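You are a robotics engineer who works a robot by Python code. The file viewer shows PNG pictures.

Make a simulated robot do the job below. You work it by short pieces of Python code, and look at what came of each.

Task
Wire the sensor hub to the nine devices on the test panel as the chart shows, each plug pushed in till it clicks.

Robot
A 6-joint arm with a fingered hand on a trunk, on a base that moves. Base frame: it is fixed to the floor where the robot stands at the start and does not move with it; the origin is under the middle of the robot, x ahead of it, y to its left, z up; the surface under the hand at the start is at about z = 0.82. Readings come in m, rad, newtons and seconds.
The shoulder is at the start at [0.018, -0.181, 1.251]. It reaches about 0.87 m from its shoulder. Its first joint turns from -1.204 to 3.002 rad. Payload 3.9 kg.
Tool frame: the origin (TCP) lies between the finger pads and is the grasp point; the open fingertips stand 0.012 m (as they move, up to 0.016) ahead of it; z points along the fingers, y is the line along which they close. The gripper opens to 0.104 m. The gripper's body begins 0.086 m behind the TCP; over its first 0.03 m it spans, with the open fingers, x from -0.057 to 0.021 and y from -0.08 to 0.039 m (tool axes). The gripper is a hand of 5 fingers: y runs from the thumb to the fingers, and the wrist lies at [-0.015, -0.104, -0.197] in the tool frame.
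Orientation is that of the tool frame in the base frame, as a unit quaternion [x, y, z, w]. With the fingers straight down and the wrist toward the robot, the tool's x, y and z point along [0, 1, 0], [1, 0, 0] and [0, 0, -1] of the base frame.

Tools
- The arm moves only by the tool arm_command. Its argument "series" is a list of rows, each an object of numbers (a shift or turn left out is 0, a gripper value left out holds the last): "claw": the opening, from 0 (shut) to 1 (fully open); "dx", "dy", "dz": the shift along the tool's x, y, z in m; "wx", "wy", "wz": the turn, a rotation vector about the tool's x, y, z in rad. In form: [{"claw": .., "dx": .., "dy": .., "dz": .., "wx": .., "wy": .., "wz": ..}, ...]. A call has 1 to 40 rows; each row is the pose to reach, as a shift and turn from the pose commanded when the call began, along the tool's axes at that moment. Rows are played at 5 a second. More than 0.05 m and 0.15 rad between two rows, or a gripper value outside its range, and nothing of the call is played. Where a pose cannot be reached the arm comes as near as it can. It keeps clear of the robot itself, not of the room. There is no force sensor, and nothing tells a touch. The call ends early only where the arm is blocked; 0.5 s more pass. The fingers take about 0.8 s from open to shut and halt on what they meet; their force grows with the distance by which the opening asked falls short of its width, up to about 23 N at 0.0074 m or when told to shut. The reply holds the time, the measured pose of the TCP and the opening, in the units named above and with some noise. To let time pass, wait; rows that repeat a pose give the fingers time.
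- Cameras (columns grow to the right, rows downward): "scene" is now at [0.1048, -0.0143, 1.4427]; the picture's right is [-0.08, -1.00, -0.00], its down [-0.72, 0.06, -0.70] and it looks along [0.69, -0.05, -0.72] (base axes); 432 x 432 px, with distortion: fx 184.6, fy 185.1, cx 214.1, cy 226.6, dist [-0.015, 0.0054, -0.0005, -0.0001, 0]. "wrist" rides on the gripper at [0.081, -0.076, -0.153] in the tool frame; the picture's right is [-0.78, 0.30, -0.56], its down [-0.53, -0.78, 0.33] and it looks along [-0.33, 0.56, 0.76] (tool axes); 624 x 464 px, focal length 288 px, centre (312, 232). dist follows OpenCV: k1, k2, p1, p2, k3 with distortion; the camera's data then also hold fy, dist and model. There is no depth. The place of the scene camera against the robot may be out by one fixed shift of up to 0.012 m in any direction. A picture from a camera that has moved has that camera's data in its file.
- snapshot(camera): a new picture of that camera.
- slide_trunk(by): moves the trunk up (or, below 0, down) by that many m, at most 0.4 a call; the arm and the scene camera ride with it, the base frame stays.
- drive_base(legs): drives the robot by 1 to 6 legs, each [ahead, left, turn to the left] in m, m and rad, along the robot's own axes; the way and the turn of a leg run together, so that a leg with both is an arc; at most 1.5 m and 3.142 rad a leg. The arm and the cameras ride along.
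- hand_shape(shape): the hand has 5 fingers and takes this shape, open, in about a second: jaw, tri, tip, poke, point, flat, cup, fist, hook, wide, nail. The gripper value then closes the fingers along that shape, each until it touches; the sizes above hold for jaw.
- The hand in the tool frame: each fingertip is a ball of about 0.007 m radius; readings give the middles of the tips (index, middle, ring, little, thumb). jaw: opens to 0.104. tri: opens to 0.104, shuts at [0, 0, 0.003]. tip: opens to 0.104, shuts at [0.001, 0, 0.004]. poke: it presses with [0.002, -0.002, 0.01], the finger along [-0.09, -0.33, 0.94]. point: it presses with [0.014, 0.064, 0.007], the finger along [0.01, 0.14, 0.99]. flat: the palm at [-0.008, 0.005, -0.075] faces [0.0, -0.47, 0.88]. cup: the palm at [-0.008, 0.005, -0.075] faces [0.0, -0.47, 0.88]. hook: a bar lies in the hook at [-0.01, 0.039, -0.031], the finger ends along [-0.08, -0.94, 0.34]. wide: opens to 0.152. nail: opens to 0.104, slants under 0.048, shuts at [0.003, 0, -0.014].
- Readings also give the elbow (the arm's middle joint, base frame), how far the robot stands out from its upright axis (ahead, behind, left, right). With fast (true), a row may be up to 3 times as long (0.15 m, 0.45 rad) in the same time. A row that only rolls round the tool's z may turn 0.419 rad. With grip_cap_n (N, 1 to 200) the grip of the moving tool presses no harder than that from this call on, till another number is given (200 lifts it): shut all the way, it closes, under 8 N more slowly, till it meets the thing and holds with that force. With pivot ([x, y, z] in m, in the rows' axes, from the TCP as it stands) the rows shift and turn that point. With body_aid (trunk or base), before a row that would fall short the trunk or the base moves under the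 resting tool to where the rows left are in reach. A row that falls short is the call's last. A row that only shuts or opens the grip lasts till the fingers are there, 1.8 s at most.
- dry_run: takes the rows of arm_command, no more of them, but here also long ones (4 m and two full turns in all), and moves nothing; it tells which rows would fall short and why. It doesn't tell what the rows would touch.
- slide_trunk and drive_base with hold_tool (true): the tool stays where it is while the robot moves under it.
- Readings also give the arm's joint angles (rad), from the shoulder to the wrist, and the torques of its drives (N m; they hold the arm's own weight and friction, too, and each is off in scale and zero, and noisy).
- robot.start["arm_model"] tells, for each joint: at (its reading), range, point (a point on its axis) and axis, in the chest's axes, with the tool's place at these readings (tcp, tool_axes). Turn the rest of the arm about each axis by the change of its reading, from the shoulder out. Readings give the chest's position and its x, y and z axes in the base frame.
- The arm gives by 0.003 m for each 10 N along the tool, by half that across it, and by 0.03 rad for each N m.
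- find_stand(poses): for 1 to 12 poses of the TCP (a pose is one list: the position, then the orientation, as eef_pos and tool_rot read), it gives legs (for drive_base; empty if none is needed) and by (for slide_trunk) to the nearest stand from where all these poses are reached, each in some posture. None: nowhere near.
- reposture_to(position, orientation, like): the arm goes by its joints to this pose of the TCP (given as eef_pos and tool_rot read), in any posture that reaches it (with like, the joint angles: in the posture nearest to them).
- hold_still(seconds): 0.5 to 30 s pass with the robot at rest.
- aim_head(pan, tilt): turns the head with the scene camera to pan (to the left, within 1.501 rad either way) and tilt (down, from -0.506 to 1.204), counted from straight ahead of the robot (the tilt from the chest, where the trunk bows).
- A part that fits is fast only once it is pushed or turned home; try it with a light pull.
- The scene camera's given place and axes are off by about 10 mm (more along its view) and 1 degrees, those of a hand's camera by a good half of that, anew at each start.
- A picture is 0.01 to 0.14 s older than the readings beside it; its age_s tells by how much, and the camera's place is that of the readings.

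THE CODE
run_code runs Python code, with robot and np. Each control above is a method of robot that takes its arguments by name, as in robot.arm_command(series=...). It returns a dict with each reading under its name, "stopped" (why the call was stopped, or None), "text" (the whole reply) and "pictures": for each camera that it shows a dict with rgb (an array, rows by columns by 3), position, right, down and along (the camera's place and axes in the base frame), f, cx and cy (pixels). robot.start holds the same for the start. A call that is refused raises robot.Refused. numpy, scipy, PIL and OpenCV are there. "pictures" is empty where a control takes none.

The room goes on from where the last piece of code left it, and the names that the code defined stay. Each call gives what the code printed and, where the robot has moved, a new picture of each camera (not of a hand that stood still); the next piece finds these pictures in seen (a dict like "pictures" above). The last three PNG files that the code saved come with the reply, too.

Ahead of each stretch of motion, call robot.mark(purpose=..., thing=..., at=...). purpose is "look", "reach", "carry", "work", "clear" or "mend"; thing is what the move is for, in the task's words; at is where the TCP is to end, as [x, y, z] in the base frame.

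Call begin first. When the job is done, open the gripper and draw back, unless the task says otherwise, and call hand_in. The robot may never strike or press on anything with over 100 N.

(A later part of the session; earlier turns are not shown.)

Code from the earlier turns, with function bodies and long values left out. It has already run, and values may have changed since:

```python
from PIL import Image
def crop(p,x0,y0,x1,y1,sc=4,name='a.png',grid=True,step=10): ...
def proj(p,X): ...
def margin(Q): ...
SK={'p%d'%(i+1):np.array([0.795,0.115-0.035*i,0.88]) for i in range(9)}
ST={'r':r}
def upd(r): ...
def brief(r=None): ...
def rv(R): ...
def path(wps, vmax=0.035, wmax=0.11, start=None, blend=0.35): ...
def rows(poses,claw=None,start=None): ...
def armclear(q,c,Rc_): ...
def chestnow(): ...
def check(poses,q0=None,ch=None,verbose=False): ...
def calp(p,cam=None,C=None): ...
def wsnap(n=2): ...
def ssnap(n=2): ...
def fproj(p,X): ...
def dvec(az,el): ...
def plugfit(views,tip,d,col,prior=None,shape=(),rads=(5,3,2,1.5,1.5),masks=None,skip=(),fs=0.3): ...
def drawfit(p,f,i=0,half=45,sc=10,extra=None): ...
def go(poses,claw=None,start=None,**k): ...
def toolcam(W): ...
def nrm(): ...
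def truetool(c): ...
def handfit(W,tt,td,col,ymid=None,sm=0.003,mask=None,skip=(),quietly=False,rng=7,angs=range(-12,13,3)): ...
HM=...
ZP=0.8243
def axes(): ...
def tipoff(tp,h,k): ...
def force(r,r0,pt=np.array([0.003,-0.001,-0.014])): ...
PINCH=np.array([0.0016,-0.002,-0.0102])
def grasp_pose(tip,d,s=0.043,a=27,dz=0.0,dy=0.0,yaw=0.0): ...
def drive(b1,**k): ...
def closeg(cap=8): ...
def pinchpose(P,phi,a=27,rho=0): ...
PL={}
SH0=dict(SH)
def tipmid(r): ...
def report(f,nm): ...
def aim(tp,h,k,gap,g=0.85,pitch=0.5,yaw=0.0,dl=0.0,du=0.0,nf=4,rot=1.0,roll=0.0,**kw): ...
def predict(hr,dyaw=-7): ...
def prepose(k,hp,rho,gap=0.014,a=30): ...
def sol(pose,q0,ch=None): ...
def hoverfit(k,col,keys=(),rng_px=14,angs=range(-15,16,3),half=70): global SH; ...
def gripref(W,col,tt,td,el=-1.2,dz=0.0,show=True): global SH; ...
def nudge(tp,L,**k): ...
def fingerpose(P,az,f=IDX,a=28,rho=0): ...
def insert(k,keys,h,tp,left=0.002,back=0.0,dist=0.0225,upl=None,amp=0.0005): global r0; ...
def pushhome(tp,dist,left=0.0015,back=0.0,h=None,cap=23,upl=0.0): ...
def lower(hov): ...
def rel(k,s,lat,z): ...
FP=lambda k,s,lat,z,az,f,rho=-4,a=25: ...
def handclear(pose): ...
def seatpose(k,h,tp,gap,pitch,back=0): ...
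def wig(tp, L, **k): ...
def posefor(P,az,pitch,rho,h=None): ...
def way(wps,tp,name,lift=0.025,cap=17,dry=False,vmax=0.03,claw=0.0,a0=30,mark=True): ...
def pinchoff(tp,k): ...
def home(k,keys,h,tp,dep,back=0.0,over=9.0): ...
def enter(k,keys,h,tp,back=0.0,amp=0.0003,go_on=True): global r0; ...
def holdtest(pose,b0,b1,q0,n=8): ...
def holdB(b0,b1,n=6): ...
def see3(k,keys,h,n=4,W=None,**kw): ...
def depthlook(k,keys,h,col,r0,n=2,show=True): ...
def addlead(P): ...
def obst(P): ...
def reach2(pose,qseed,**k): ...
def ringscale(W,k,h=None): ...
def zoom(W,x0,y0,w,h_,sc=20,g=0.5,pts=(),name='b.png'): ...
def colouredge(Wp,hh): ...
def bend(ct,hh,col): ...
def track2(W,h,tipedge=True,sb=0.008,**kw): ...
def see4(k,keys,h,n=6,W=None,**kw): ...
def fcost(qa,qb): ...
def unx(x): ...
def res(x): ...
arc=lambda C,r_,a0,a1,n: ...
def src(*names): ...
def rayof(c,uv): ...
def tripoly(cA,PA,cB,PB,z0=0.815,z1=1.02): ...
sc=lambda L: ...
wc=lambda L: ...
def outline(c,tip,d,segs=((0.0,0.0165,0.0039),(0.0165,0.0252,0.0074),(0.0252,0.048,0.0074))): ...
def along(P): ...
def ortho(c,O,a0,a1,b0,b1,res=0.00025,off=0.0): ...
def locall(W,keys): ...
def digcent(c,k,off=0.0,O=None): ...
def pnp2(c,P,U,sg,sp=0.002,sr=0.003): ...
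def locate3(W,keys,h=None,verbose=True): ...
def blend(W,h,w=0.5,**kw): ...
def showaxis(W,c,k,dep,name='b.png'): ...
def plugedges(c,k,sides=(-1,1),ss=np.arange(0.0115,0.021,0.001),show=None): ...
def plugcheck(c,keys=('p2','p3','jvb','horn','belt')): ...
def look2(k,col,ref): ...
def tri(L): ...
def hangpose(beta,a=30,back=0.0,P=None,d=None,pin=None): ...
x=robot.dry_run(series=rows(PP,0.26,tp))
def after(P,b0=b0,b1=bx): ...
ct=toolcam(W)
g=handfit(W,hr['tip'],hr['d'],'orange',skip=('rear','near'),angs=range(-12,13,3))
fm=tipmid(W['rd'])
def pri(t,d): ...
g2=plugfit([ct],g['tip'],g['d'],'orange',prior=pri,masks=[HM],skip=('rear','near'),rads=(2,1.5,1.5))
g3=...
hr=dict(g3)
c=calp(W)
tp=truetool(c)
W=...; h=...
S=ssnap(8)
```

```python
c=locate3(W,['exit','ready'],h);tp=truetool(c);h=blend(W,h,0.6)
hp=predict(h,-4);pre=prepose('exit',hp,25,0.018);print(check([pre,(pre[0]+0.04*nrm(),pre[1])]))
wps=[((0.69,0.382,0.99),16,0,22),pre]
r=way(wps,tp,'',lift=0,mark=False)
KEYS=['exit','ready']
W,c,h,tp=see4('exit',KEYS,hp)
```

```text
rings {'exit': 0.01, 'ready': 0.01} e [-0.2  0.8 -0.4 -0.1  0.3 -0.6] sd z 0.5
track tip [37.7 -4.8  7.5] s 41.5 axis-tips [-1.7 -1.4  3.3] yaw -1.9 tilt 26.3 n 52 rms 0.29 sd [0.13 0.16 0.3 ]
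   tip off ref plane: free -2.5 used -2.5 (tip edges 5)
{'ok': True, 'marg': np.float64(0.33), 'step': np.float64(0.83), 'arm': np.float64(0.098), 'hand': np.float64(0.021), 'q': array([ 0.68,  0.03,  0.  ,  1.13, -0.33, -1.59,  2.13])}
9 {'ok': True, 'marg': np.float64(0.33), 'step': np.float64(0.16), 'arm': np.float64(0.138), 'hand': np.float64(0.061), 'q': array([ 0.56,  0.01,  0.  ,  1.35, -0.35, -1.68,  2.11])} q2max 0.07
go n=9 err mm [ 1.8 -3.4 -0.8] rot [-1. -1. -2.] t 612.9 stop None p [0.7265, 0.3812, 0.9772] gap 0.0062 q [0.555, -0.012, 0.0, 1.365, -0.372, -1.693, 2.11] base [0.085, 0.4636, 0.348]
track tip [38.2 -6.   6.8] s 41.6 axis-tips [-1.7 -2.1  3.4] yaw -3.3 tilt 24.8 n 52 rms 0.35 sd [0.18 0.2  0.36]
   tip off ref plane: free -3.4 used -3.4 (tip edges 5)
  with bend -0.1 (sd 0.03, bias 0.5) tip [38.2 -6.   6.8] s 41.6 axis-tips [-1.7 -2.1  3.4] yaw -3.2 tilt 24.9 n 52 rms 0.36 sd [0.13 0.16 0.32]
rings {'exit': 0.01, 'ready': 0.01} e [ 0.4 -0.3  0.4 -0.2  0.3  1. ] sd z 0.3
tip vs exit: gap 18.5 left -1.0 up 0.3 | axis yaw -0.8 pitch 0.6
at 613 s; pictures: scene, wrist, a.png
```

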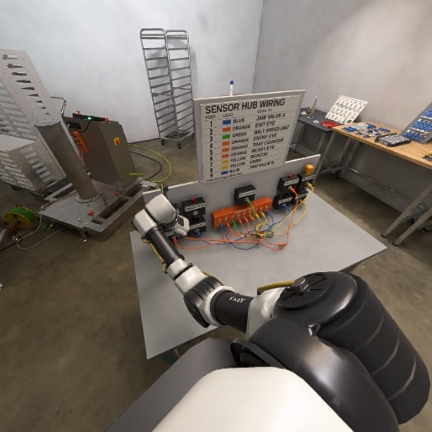

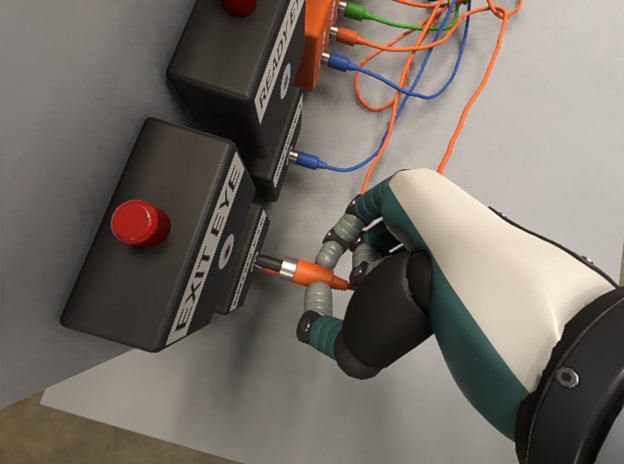

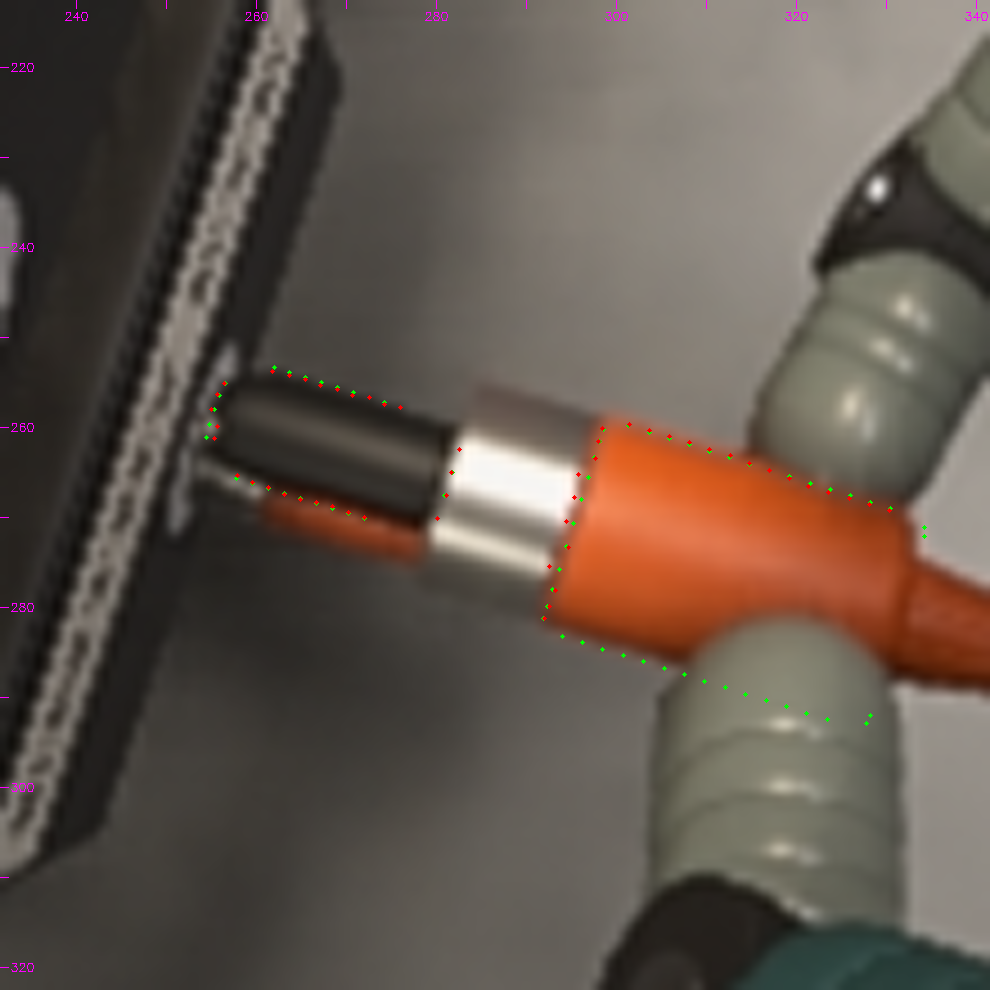

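```python
print(ST['r']['fingertips'][0],ST['r']['fingertips'][4])
robot.mark(purpose='work',thing='orange plug into the exit eye',at=(tp[0]+0.035*nrm()).tolist())
r=aim(tp,h,'exit',0.0055,g=0.95,pitch=1.5,yaw=-0.5)
W,c,h,tp=see4('exit',KEYS,h);hb=blend(W,h);print(tipoff(tp,hb,'exit')*1e3,pinchoff(tp,'exit'))
```

```text
[0.0027, 0.0099, -0.0132] [0.0018, -0.0129, -0.015]
min hand clear 0.049 seated 0.023
go n=5 err mm [ 0.3 -3.6  0.2] rot [-1. -3. -6.] t 614.1 stop None p [0.7396, 0.382, 0.9749] gap 0.0061 q [0.581, -0.003, 0.0, 1.311, -0.367, -1.649, 2.122] base [0.085, 0.4636, 0.348]
  tips [0.0027, 0.0099, -0.0132] [0.0018, -0.0129, -0.015]
track tip [37.9 -5.8  7.2] s 41.5 axis-tips [-1.7 -2.2  3.2] yaw -2.8 tilt 25.9 n 50 rms 0.29 sd [0.24 0.24 0.43]
   tip off ref plane: free -2.8 used -2.8 (tip edges 5)
  with bend -1.5 (sd 0.04, bias 0.5) tip [38.5 -6.3  6.2] s 41.6 axis-tips [-1.7 -2.1  3.6] yaw -3.8 tilt 23.7 n 49 rms 0.32 sd [0.15 0.18 0.34]
rings {'exit': 0.0, 'ready': 0.0} e [ 1.4  0.1  1.  -0.3  0.6  0.4] sd z 0.3
tip vs exit: gap 5.8 left -0.2 up 0.4 | axis yaw -0.7 pitch 2.9
track tip [37.9 -5.8  7.2] s 41.5 axis-tips [-1.7 -2.2  3.2] yaw -2.8 tilt 25.9 n 50 rms 0.29 sd [0.24 0.24 0.43]
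   tip off ref plane: free -2.8 used -2.8 (tip edges 5)
[ 5.8455 -0.1759 -0.2197] [-47.5823  -1.8302  -1.9368]
at 614 s; pictures: scene, wrist, a.png
```

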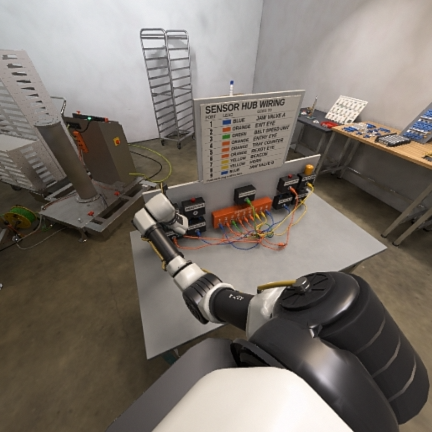

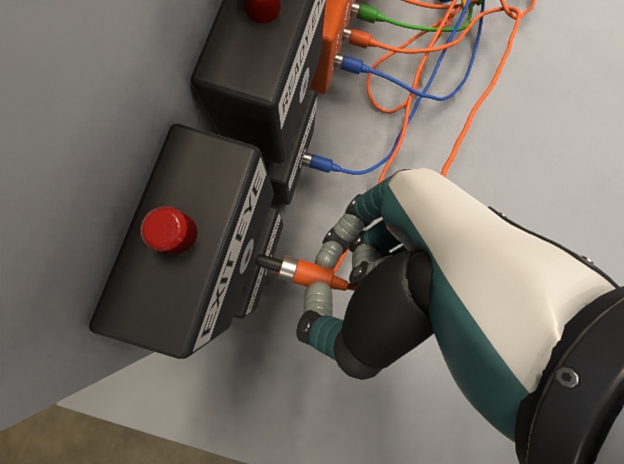

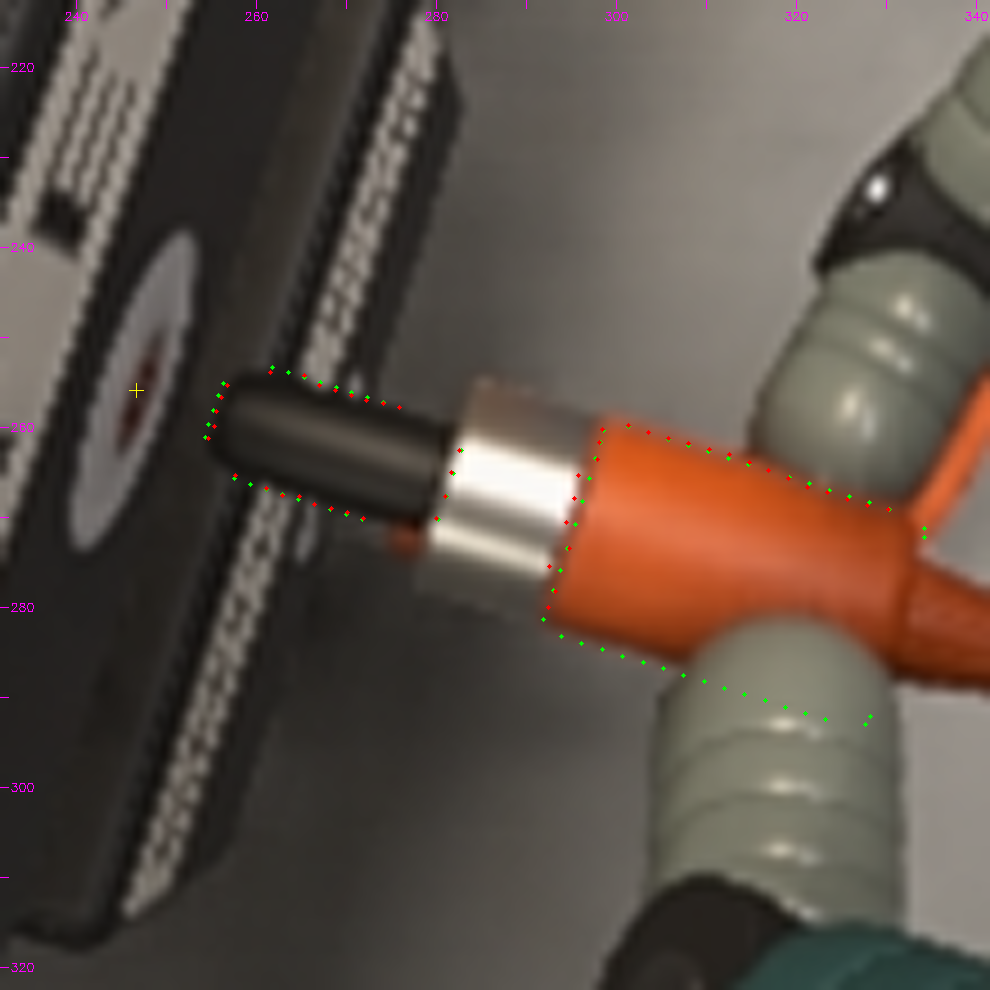

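```python
h=blend(W,h,0.8);print(tipoff(tp,h,'exit')*1e3)
W,c,tp,dep=enter('exit',KEYS,h,tp,back=2.0,go_on=False);print(pinchoff(tp,'exit'));showaxis(W,c,'exit',dep,'a.png')
```

```text
track tip [37.9 -5.8  7.2] s 41.5 axis-tips [-1.7 -2.2  3.2] yaw -2.8 tilt 25.9 n 50 rms 0.29 sd [0.24 0.24 0.43]
   tip off ref plane: free -2.8 used -2.8 (tip edges 5)
[ 5.8909 -0.1705 -0.6112]
{'ok': True, 'marg': np.float64(0.39), 'step': np.float64(0.06), 'arm': np.float64(0.119), 'hand': np.float64(0.038), 'q': array([ 0.61,  0.02,  0.  ,  1.25, -0.34, -1.62,  2.13])} {'ok': True, 'marg': np.float64(0.43), 'step': np.float64(0.12), 'arm': np.float64(0.109), 'hand': np.float64(0.026), 'q': array([ 0.64,  0.03,  0.  ,  1.19, -0.34, -1.58,  2.14])}
go n=6 err mm [ 3.8 -3.3 -1.2] rot [ 0. -2. -3.] t 615.7 stop None p [0.7463, 0.3818, 0.9766] gap 0.0062 q [0.607, 0.002, 0.0, 1.265, -0.361, -1.632, 2.128] base [0.0849, 0.4636, 0.348]
  tips [0.0027, 0.0099, -0.0132] [0.0014, -0.0129, -0.0145]
depth -0.2 | slip 1.1 yaw 1.4 | tip left -0.6 up -0.6 | rms 0.40 rings ['exit', 'ready'] | F [6.1 0.3 0.3]
NOT IN
[-40.7593  -1.3492  -1.835 ]
at 616 s; pictures: scene, wrist, a.png
```

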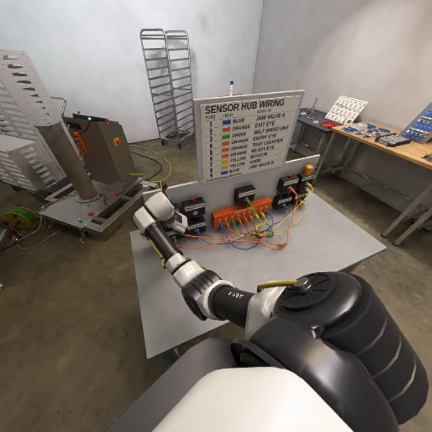

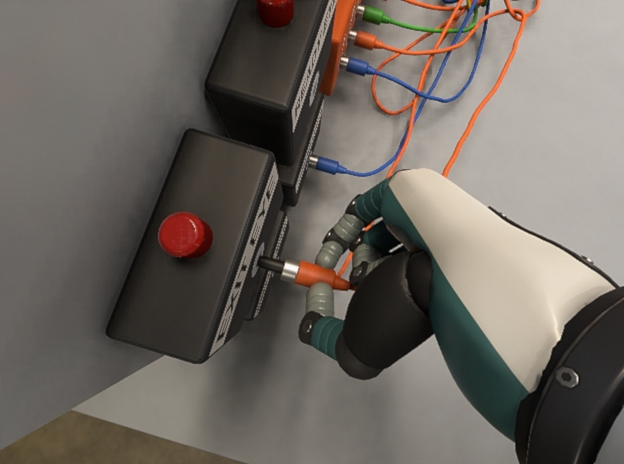

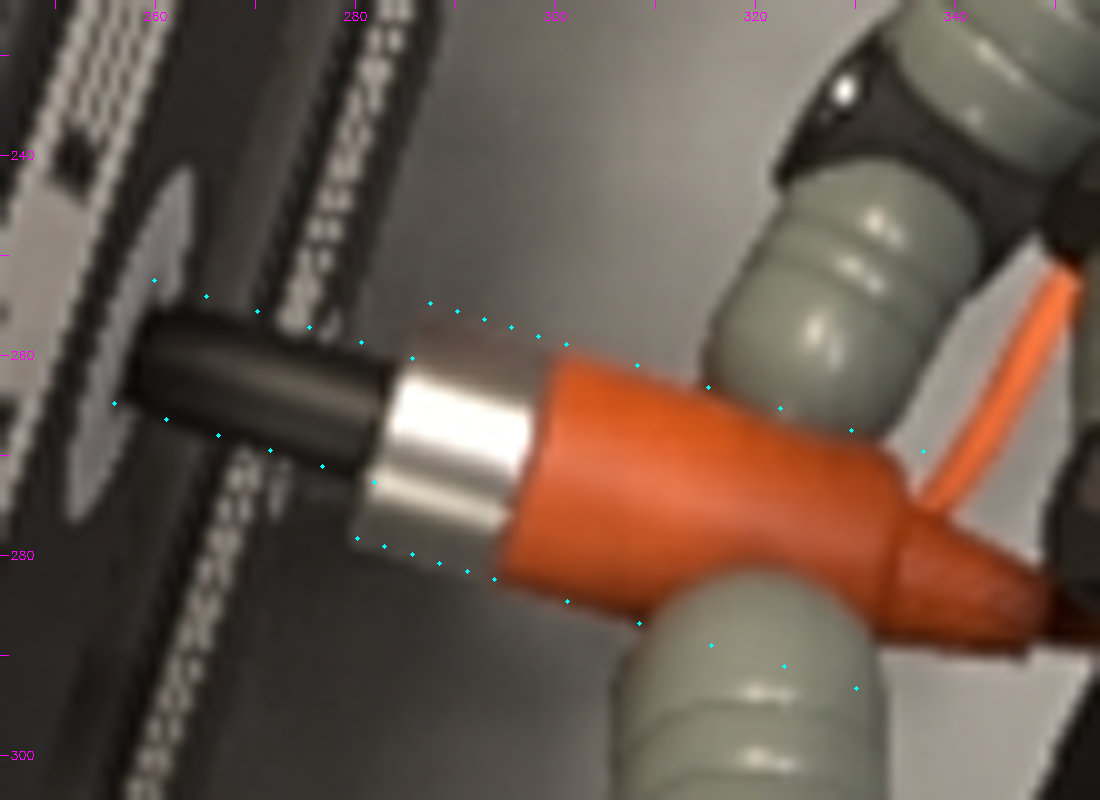

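```python
W=wsnap(12);g=track2(W,h,tipedge=False);c=locate3(W,KEYS,g);tp=truetool(c);print(tipoff(tp,g,'exit')*1e3,(SK['exit']-c['position'])@nrm(),c['ob'])
n,e1,up=axes();a=np.linspace(0,2*np.pi,24)
circ=lambda r_:fproj(c,SK['exit']+r_*(np.outer(np.cos(a),e1)+np.outer(np.sin(a),up)))
im1=zoom(W,246,238,32,42,sc=22,g=0.55,name=None);im2=zoom(W,246,238,32,42,sc=22,g=0.55,pts=[((0,255,255),circ(0.0041)),((255,255,0),circ(0.011))],name=None)
Image.fromarray(np.hstack([im1,im2])).save('a.png');plugcheck(c,('jva','p1','p2'))
```

```text
track tip [36.1 -6.2  5.8] s 39.3 axis-tips [-1.5 -2.7  2.8] yaw -2.9 tilt 25.3 n 46 rms 0.35 sd [0.67 0.6  1.04]
   tip off ref plane: free -2.1 used -3.2 (tip edges 0)
  with bend -3.6 (sd 0.05, bias 0.5) tip [37.2 -7.2  4. ] s 39.6 axis-tips [-1.4 -2.8  2.9] yaw -4.2 tilt 22.2 n 40 rms 0.42 sd [0.18 0.2  0.37]
rings {'exit': 0.01, 'ready': 0.01} e [ 0.7 -1.5 -0.4  1.   0.1 -1.5] sd z 0.3
[-0.0448  0.1629  2.0948] 0.027136867604184704 {'exit': array([259.0554, 259.4717]), 'ready': array([315.1385,  88.6676])}
jva top -0.13 mid -0.64 | p1 top -0.18 mid -0.53 | p2 top -0.41 mid -0.72 |
at 620 s; pictures: a.png
```

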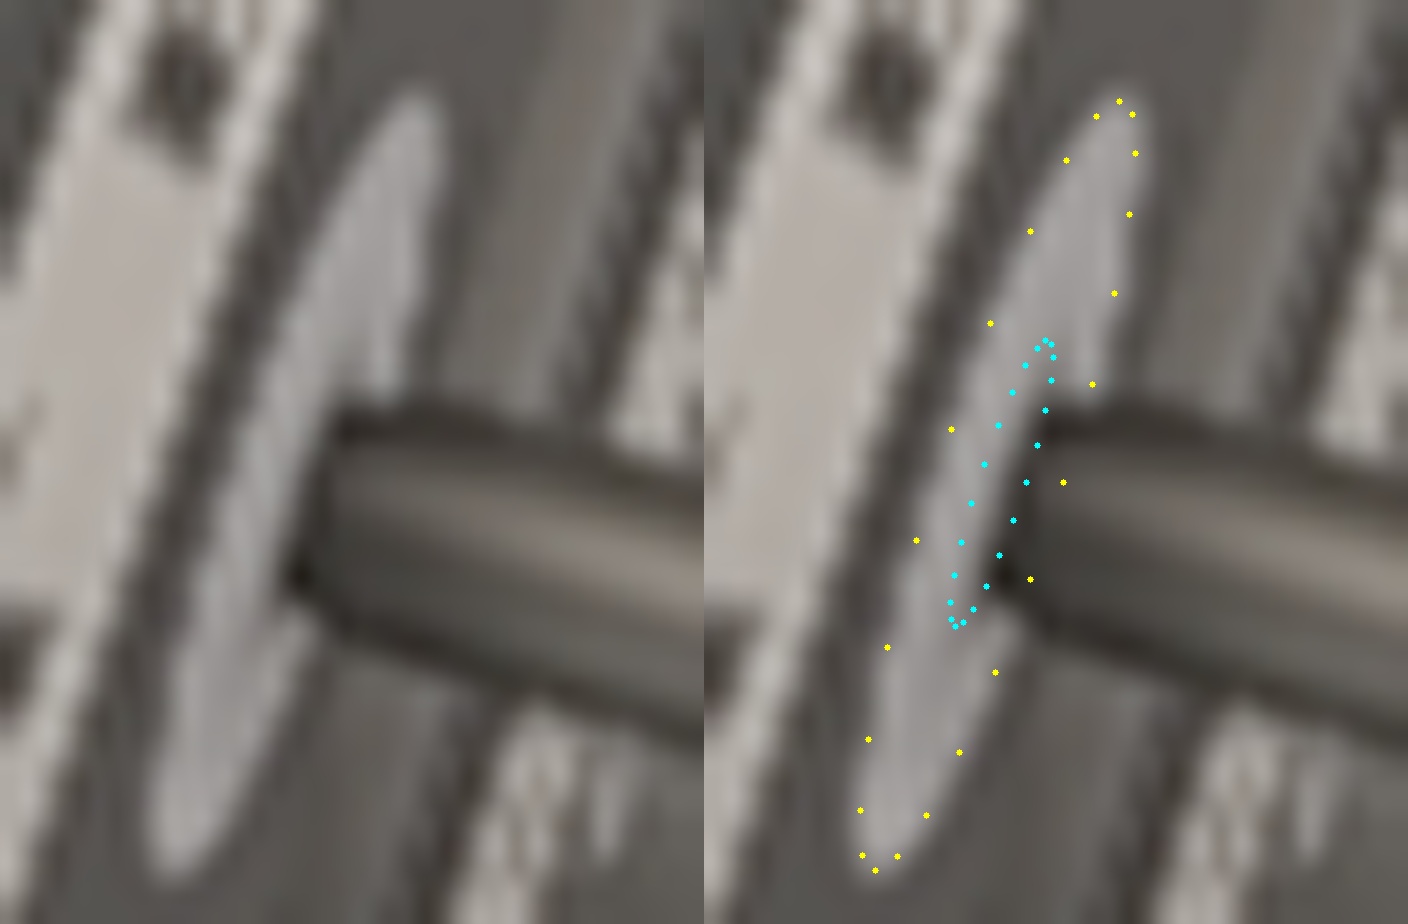

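```python
robot.mark(purpose='mend',thing='orange plug into the exit eye',at=(tp[0]+0.017*nrm()).tolist())
r=nudge(tp,[(-3.5,0,0),(-6.5,0,1.5),(-7,0,2.0)]);print(r['finger_gap'])
W=wsnap(8);ct=toolcam(W);fm=tipmid(W['rd']);g=track2(W,g);c=locate3(W,KEYS,g);tp=truetool(c);print('as before',tipoff(tp,g,'exit')*1e3)
def fitw(W,g,w,sw=0.0005,yo=None,tilt=None,skip=('rear','near')):
    ct=toolcam(W);fm=tipmid(W['rd'])
    def pri(t,d):
        s=(t-fm)@d;e=t-s*d-fm;nn=np.array([-d[2],0,d[0]])/np.hypot(d[0],d[2]);o=[(e@nn-w)/sw]
        if tilt is not None: o.append((np.arctan2(d[2],d[0])-np.radians(tilt))/0.003)
        return o
    f=plugfit([ct],g['tip'],g['d'],g['col'],prior=pri,masks=[HM],skip=skip,rads=(2,1.5,1.5));f['cW']=ct;f['mid']=f['tip']-0.038*f['d'];f['fm']=fm;f['col']=g['col'];report(f,'w=%.1f'%(w*1e3));return f
for w_,sw in((0.005,0.01),(0.0045,0.0002),(0.006,0.0002)):
    f_=fitw(W,g,w_,sw);print('    ',(tipoff(tp,f_,'exit')*1e3).round(1),'bend',np.degrees(bend(ct,f_,'orange')[:2]).round(1))
Image.fromarray(drawfit(ct,f_,0,55,9,extra=[proj(c,SK['exit'])])).save('a.png')
```

```text
go n=3 err mm [-1.9 -2.  -2.7] rot [ 0. -1. -1.] t 620.7 stop None p [0.7425, 0.3804, 0.9795] gap 0.0057 q [0.59, -0.002, 0.0, 1.306, -0.365, -1.649, 2.121] base [0.0851, 0.4636, 0.348]
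  tips [0.0032, 0.0083, -0.0134] [0.0003, -0.0135, -0.0148]
0.0057
track tip [32.4 -1.8 11.1] s 39.5 axis-tips [-1.8 -1.6  2.8] yaw 3.6 tilt 34.5 n 46 rms 0.32 sd [0.69 0.52 0.84]
   tip off ref plane: free 2.5 used 3.3 (tip edges 0)
  with bend -4.4 (sd 0.04, bias 0.5) tip [37.9 -6.3  3.3] s 40.1 axis-tips [-1.4 -1.8  3.4] yaw -2.7 tilt 20.4 n 42 rms 0.45 sd [0.18 0.2  0.37]
rings {'exit': 0.01, 'ready': 0.01} e [ 0.8 -1.   0.4  0.2  0.5  1.1] sd z 0.3
as before [ 5.1318 -1.6127  5.6403]
w=5.0 tip [35.8 -3.9  8. ] s 39.6 axis-tips [-3.   1.3  8.6] yaw -3.8 tilt 20.1 n 42 rms 0.36 sd [0.54 0.59 1.11]
     [ 5.  -1.6 -0.1] bend [-3.4 -5.2]
w=4.5 tip [32.4 -1.5 11.7] s 39.8 axis-tips [-2.5 -0.9  3.8] yaw 2.9 tilt 33.6 n 46 rms 0.42 sd [0.73 0.55 0.9 ]
     [ 6.5 -1.6 -5.4] bend [-3.6  9.4]
w=6.0 tip [33.1 -1.8 11.4] s 40.0 axis-tips [-3.1 -0.3  5.2] yaw 1.6 tilt 30.6 n 45 rms 0.35 sd [0.75 0.6  1.01]
     [ 6.  -1.7 -4.8] bend [-3.8  6.3]
at 621 s; pictures: scene, wrist, a.png
```

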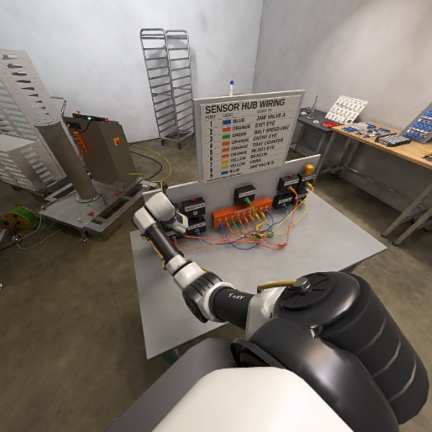

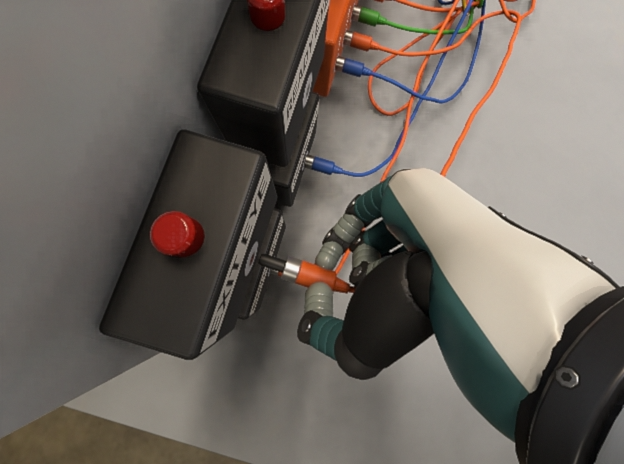

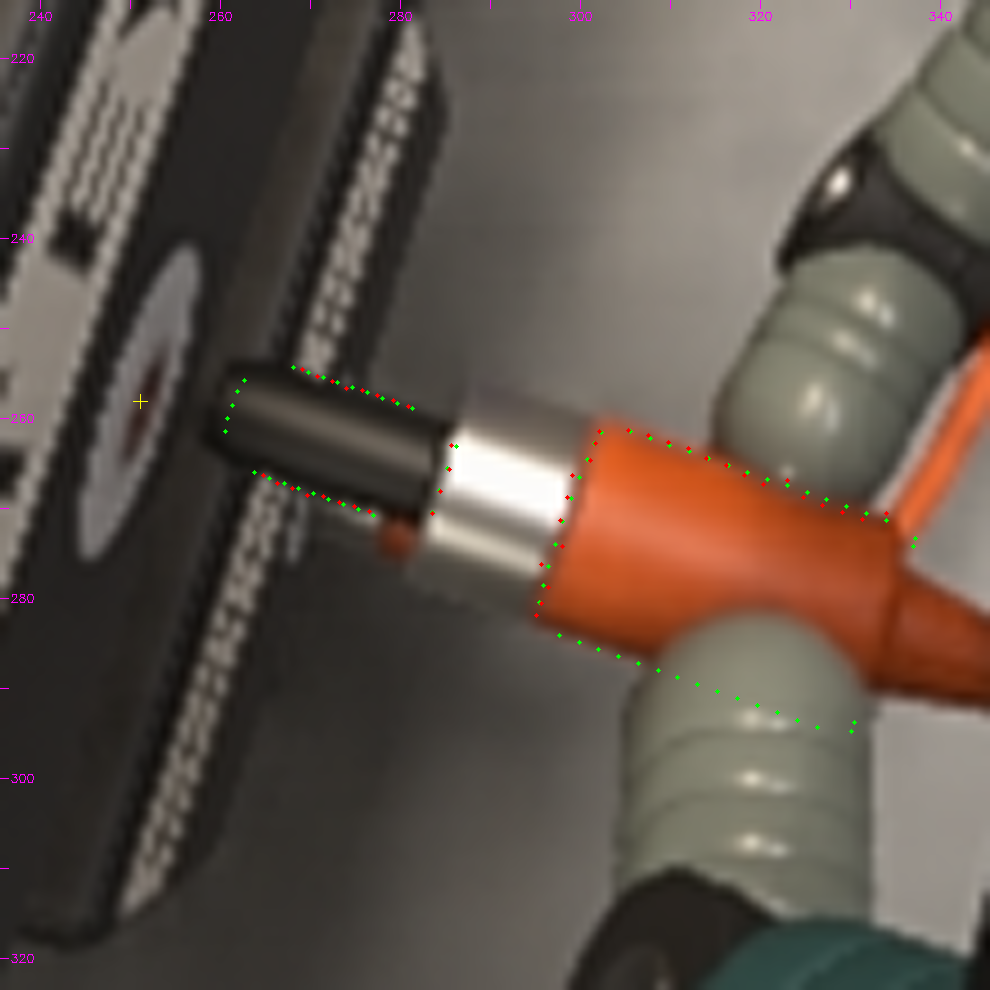

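```python
q=np.array(ST['r']['joint angles'])
for w in [((0.60,0.42,0.827),75,0,0),((0.60,0.41,0.827),60,0,0),((0.61,0.40,0.827),45,0,0),((0.58,0.40,0.827),65,0,0)]:
    qq,ok=sol(pinchpose(w[0],w[1],30,0),q);print(w,ok,round(margin(qq),2),qq.round(2),np.round(armclear(qq,*chestnow()),3))
wps=[((0.68,0.385,0.98),8,-5,22),((0.625,0.40,0.91),42,-5,10),((0.60,0.41,0.85),64,-6,0)]
PP=path([pinchpose(w[0],w[1],30+w[2],w[3]) for w in wps],vmax=0.03,wmax=0.12,start=tp);print(len(PP),check(PP));print(np.array([p+R@PINCH for p,R in PP]).round(3)[::2])
```

```text
((0.6, 0.42, 0.827), 75, 0, 0) True 0.41 [-0.05  0.01  0.    1.59 -0.02 -0.73  0.8 ] [0.111 0.006]
((0.6, 0.41, 0.827), 60, 0, 0) True 0.34 [-0.07 -0.07  0.    1.55 -0.38 -0.72  1.21] [0.093 0.006]
((0.61, 0.4, 0.827), 45, 0, 0) True 0.29 [-0.03 -0.11  0.    1.45 -0.68 -0.79  1.6 ] [0.08  0.006]
((0.58, 0.4, 0.827), 65, 0, 0) True 0.37 [-0.13 -0.03  0.    1.63 -0.24 -0.71  1.07] [0.099 0.006]
13 {'ok': True, 'marg': np.float64(0.31), 'step': np.float64(0.13), 'arm': np.float64(0.127), 'hand': np.float64(0.035), 'q': array([-0.04, -0.08,  0.  ,  1.64, -0.34, -0.88,  1.03])}
[[0.726 0.378 0.986]
 [0.678 0.386 0.975]
 [0.657 0.391 0.951]
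 [0.638 0.396 0.926]
 [0.621 0.402 0.899]
 [0.607 0.407 0.867]
 [0.6   0.41  0.85 ]]
at 621 s; pictures: none, as the robot has not moved
```

```python
wps=[((0.68,0.385,0.98),8,-5,22),((0.622,0.398,0.905),46,-5,10),((0.596,0.404,0.848),70,-5,0)]
PP=path([pinchpose(w[0],w[1],30+w[2],w[3]) for w in wps],vmax=0.03,wmax=0.12,start=tp)
PP+=[pinchpose((0.596,0.404,z_),70,a_,0) for z_,a_ in((0.837,25),(0.830,25),(0.8268,26),(0.8262,27))]
print(len(PP),check(PP));x=robot.dry_run(series=rows(PP,0.0,tp));print(x['text'][:200]);assert 'every row' in x['text']
robot.mark(purpose='mend',thing='orange plug of the port 2 lead: firmer grip',at=PP[-1][0].tolist())
ra=ST['r'];r=go(PP,claw=0.0,start=tp);print(r['fingertips'][0],r['fingertips'][4])
W=wsnap(4);c=calp(W);tp=truetool(c);ct=toolcam(W)
gg=handfit(W,np.array([0.0355,-0.004,0.009]),np.array([0.89,-0.03,0.45]),'orange',skip=('rear','near'),angs=range(-12,13,3));print(tp[0]+tp[1]@gg['tip'],tp[0]+tp[1]@(gg['tip']-0.04*gg['d']))
Image.fromarray(drawfit(ct,gg,0,55,9)).save('a.png')
```

```text
18 {'ok': True, 'marg': np.float64(0.34), 'step': np.float64(0.12), 'arm': np.float64(0.108), 'hand': np.float64(0.008), 'q': array([-0.07, -0.01,  0.  ,  1.6 , -0.16, -0.76,  0.93])}
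would fall short: row 10, 11, 12, 13, 14, 15, 16, 17, 18 (row 10: the arm would meet the robot's body; short by 0.017 m and 0.122 rad; the last pose is in reach with the trunk moved by -0.2 m; with bo
Traceback (most recent call last):
  File "code343", line 4, in <module>
    print(len(PP),check(PP));x=robot.dry_run(series=rows(PP,0.0,tp));print(x['text'][:200]);assert 'every row' in x['text']
                                                                                                   ^^^^^^^^^^^^^^^^^^^^^^^^
AssertionError
at 621 s; pictures: scene, wrist
```

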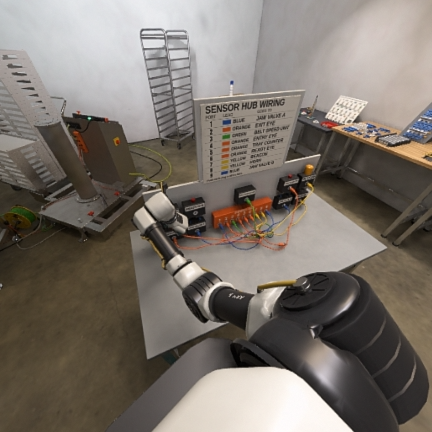

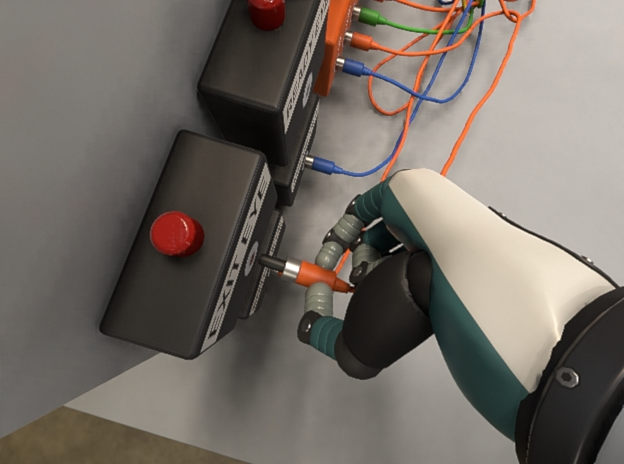

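```python
def setdown(P,az):
    wps=[((0.68,0.38,0.98),10,-5,22),((0.5*P[0]+0.325,0.5*P[1]+0.188,0.91),0.62*az,-5,10),((P[0],P[1],0.85),az,-5,0)]
    PP=path([pinchpose(w[0],w[1],30+w[2],w[3]) for w in wps],vmax=0.03,wmax=0.125,start=tp)
    return PP+[pinchpose((P[0],P[1],z_),az,a_,0) for z_,a_ in((0.837,25),(0.830,25),(0.8268,26),(0.8262,27))]
for P,az in [((0.60,0.38),80),((0.60,0.36),80),((0.60,0.34),75),((0.60,0.38),90)]:
    PP=setdown(P,az);x=robot.dry_run(series=rows(PP+[pinchpose((P[0],P[1],0.822),az,30,0)],0.0,tp));print(P,az,len(PP),check(PP),x['text'][:110])
```

```text
(0.6, 0.38) 80 18 {'ok': True, 'marg': np.float64(0.34), 'step': np.float64(0.14), 'arm': np.float64(0.117), 'hand': np.float64(0.008), 'q': array([-0.07,  0.13,  0.  ,  1.63,  0.15, -0.77,  0.68])} every row is in reach
fingertips at the last pose, as now bent (base frame): [[0.611, 0.38, 0.826], [0.595, 0.
(0.6, 0.36) 80 18 {'ok': True, 'marg': np.float64(0.34), 'step': np.float64(0.14), 'arm': np.float64(0.117), 'hand': np.float64(0.008), 'q': array([-0.1 ,  0.19,  0.  ,  1.64,  0.2 , -0.76,  0.69])} every row is in reach
fingertips at the last pose, as now bent (base frame): [[0.612, 0.36, 0.826], [0.595, 0.
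(0.6, 0.34) 75 18 {'ok': True, 'marg': np.float64(0.34), 'step': np.float64(0.13), 'arm': np.float64(0.112), 'hand': np.float64(0.008), 'q': array([-0.12,  0.21,  0.  ,  1.64,  0.13, -0.74,  0.82])} every row is in reach
fingertips at the last pose, as now bent (base frame): [[0.611, 0.339, 0.827], [0.592, 0
(0.6, 0.38) 90 20 {'ok': True, 'marg': np.float64(0.34), 'step': np.float64(0.13), 'arm': np.float64(0.117), 'hand': np.float64(0.008), 'q': array([-0.05,  0.2 ,  0.  ,  1.62,  0.38, -0.81,  0.45])} every row is in reach
fingertips at the last pose, as now bent (base frame): [[0.612, 0.382, 0.826], [0.601, 0
at 621 s; pictures: scene, wrist
```

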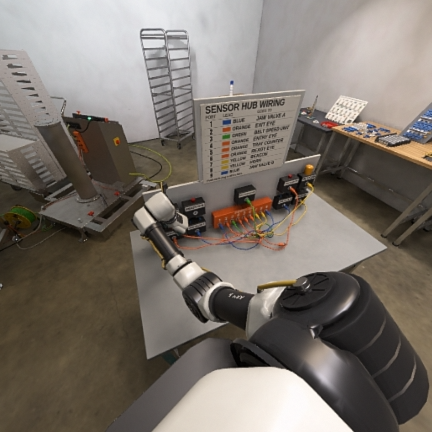

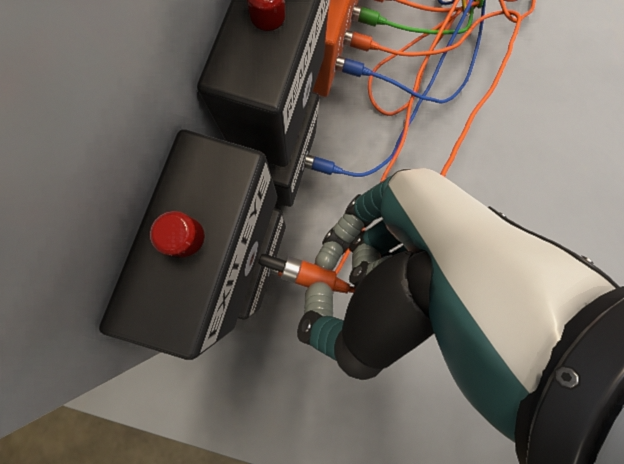

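```python
PP=setdown((0.60,0.38),80)
robot.mark(purpose='mend',thing='orange plug of the port 2 lead: firmer grip',at=PP[-1][0].tolist())
ra=ST['r'];r=go(PP,claw=0.0,start=tp);print(r['fingertips'][0],r['fingertips'][4])
W=wsnap(4);c=calp(W);tp=truetool(c);ct=toolcam(W)
gg=handfit(W,np.array([0.0355,-0.004,0.009]),np.array([0.89,-0.03,0.45]),'orange',skip=('rear','near'),angs=range(-12,13,3));print(tp[0]+tp[1]@gg['tip'],tp[0]+tp[1]@(gg['tip']-0.04*gg['d']))
Image.fromarray(drawfit(ct,gg,0,55,9)).save('a.png')
```

```text
go n=18 err mm [ 0.  -1.5 -2.7] rot [2. 2. 6.] t 624.9 stop None p [0.6025, 0.3843, 0.8191] gap 0.0057 q [-0.073, 0.117, 0.0, 1.637, 0.126, -0.782, 0.679] base [0.085, 0.4636, 0.348]
[0.0037, 0.0094, -0.0133] [0.002, -0.0142, -0.0137]
in hand tip [36.8 -3.5  6.2] mid [ 1.9 -4.1 -8.8] yaw 0.9 tilt 23.2 n 52 rms 0.26 sd 0.52
[0.6058 0.42   0.8305] [0.5984 0.3808 0.828 ]
at 625 s; pictures: scene, wrist, a.png
```

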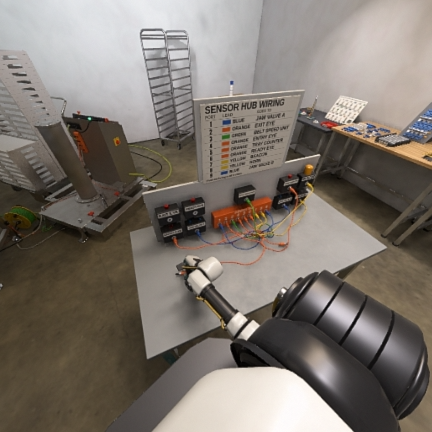

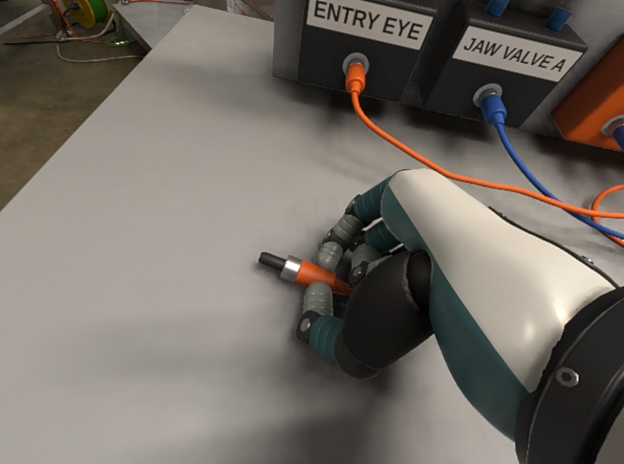

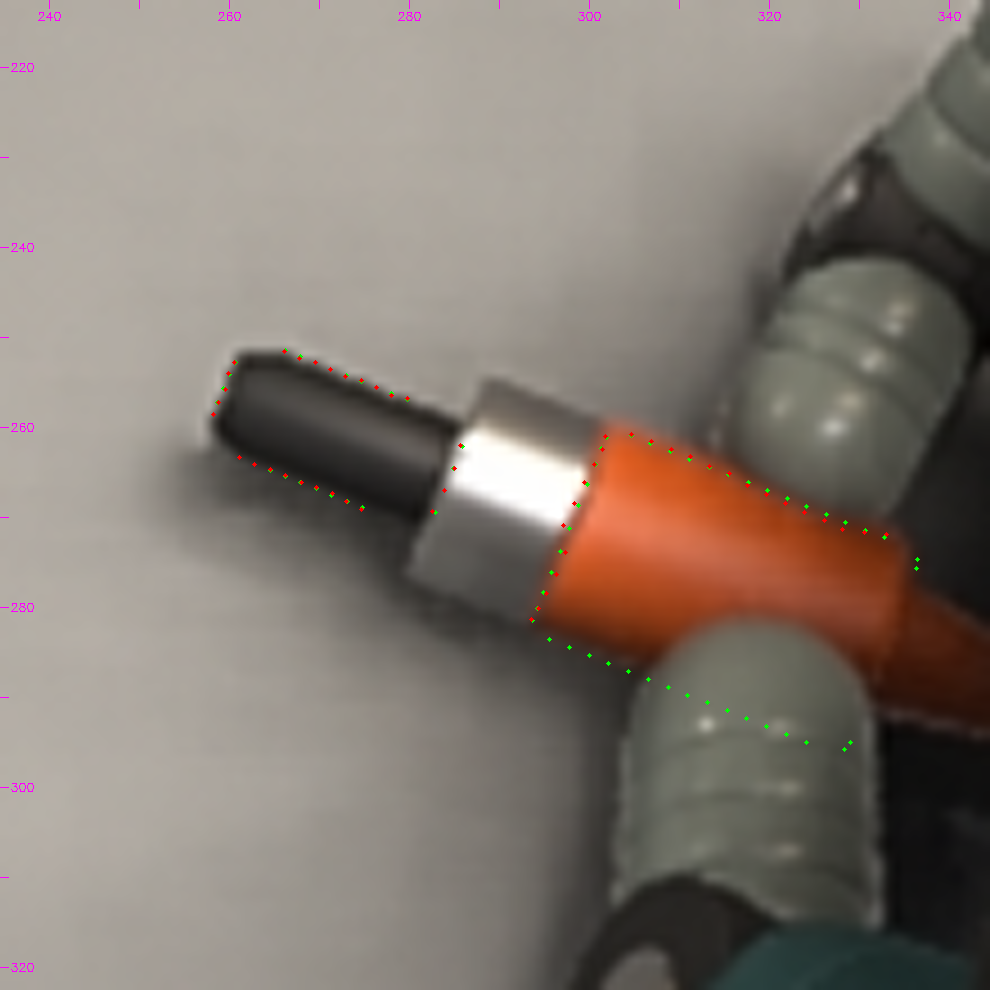

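```python
PP=[pinchpose((0.60,0.38,z_),80,a_,0) for z_,a_ in((0.8255,28),(0.825,29),(0.825,30),(0.825,30))]
rw=rows(PP,0.22,tp);rw[0]['claw']=0.0
r=upd(robot.arm_command(series=rw));brief(r)
PL['OBb']=(np.array([0.606,0.42,ZP]),dvec(np.radians(80),0))
W,c,f=hoverfit('OBb','orange',half=55)
```

```text
t 626.4 stop None p [0.6027, 0.3839, 0.815] gap 0.0276 q [-0.082, 0.141, 0.0, 1.625, 0.206, -0.738, 0.675] base [0.085, 0.4636, 0.348]
NO RINGS
plug [0.6097 0.4172 0.8251] z30 0.8244 [76.5  1.2] n 51 rms 0.31 sc 2605 | in tool mid [  2.8  -2.1 -10.7] [0.874 0.063 0.481]
at 627 s; pictures: scene, wrist, a.png
```

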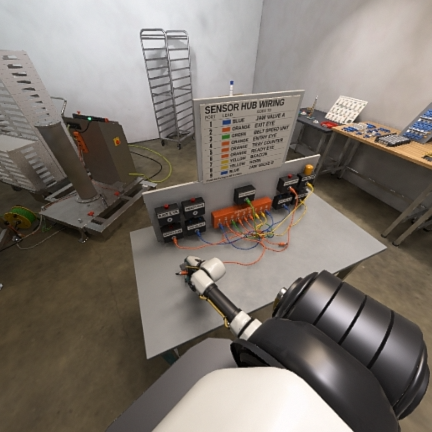

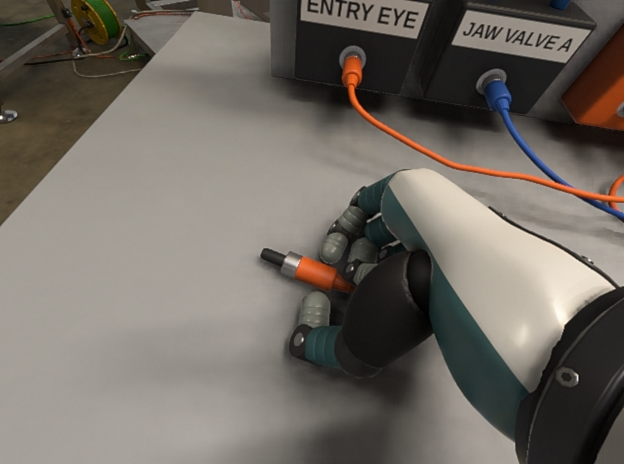

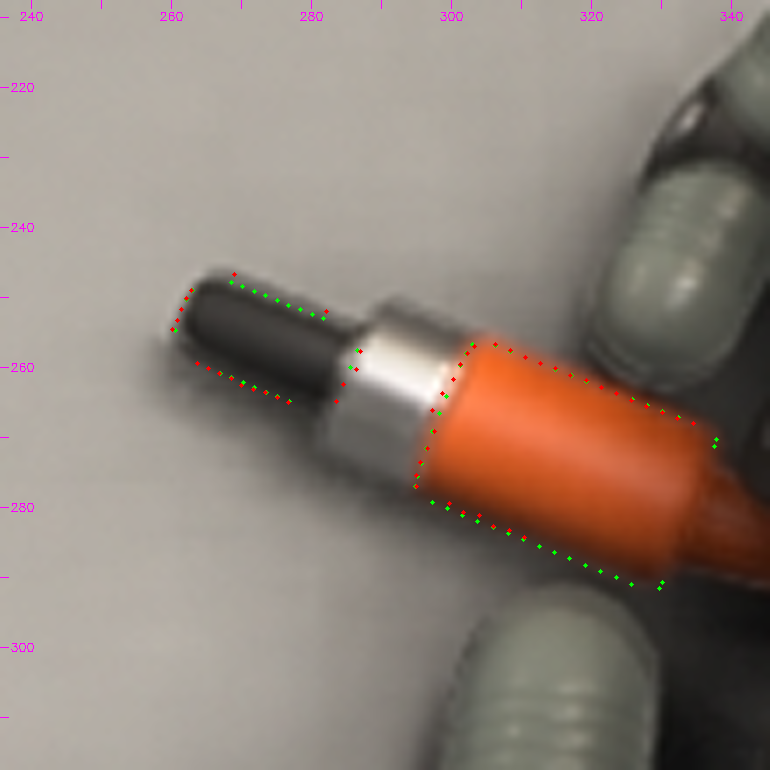

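```python
W,c,f=hoverfit('OBb','orange',half=55);tp=f['tp']
d=f['d']*[1,1,0];d/=np.linalg.norm(d);tip=f['tip'].copy();tip[2]=ZP
gp,gR=grasp_pose(tip,d,s=0.0395,a=31,yaw=0.5);print((gp-tp[0])*1e3,np.degrees(rv(tp[1].T@gR)))
ra=ST['r'];r=go([(gp+[0,0,0.0005],gR),(gp-[0,0,0.0018],gR),(gp-[0,0,0.0018],gR)],start=tp);print('F',force(ST['r'],ra)[0]);closeg()
W=wsnap(3);tp=truetool(calp(W))
hr=gripref(W,'orange',gR.T@(f['tip']-gp)+[0.001,0,-0.002],gR.T@f['d'],el=0.0);hr['sh']={k:0.3*hr['sh'][k]+0.7*SH0[k] for k in SH0}
```

```text
NO RINGS
plug [0.6101 0.4175 0.8242] z30 0.8243 [75.7 -0.1] n 60 rms 0.21 sc 2683 | in tool mid [  3.2  -2.3 -10.5] [0.862 0.078 0.5  ]
[-0.1549 -0.2278  1.1268] [-2.2584  0.9345  3.2688]
go n=3 err mm [ 0.3 -1.  -2. ] rot [ 2.  2. -4.] t 627.8 stop None p [0.6029, 0.3835, 0.8149] gap 0.0231 q [-0.093, 0.115, 0.0, 1.618, 0.113, -0.71, 0.782] base [0.085, 0.4636, 0.348]
F [-3.  -0.1  0.9]
closed gap 0.011 [0.0034, 0.0122, -0.0142] [0.0026, -0.0138, -0.0154]
in hand tip [37.  -0.7  3.4] mid [  2.8  -2.3 -13.1] yaw 2.4 tilt 25.9 n 52 rms 0.20 sd 0.58
ref tip [29.4  1.2  4.3] s 32.5 axis-tips [-1.4 -0.8  2.6] yaw 4.9 tilt 30.7 n 36 rms 0.22 sd [19.66  2.03 11.76]
  shape {'s1': 10.4, 's2': 19.17, 'rb': 7.45, 'rp': 3.99}
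at 629 s; pictures: scene, wrist, a.png
```

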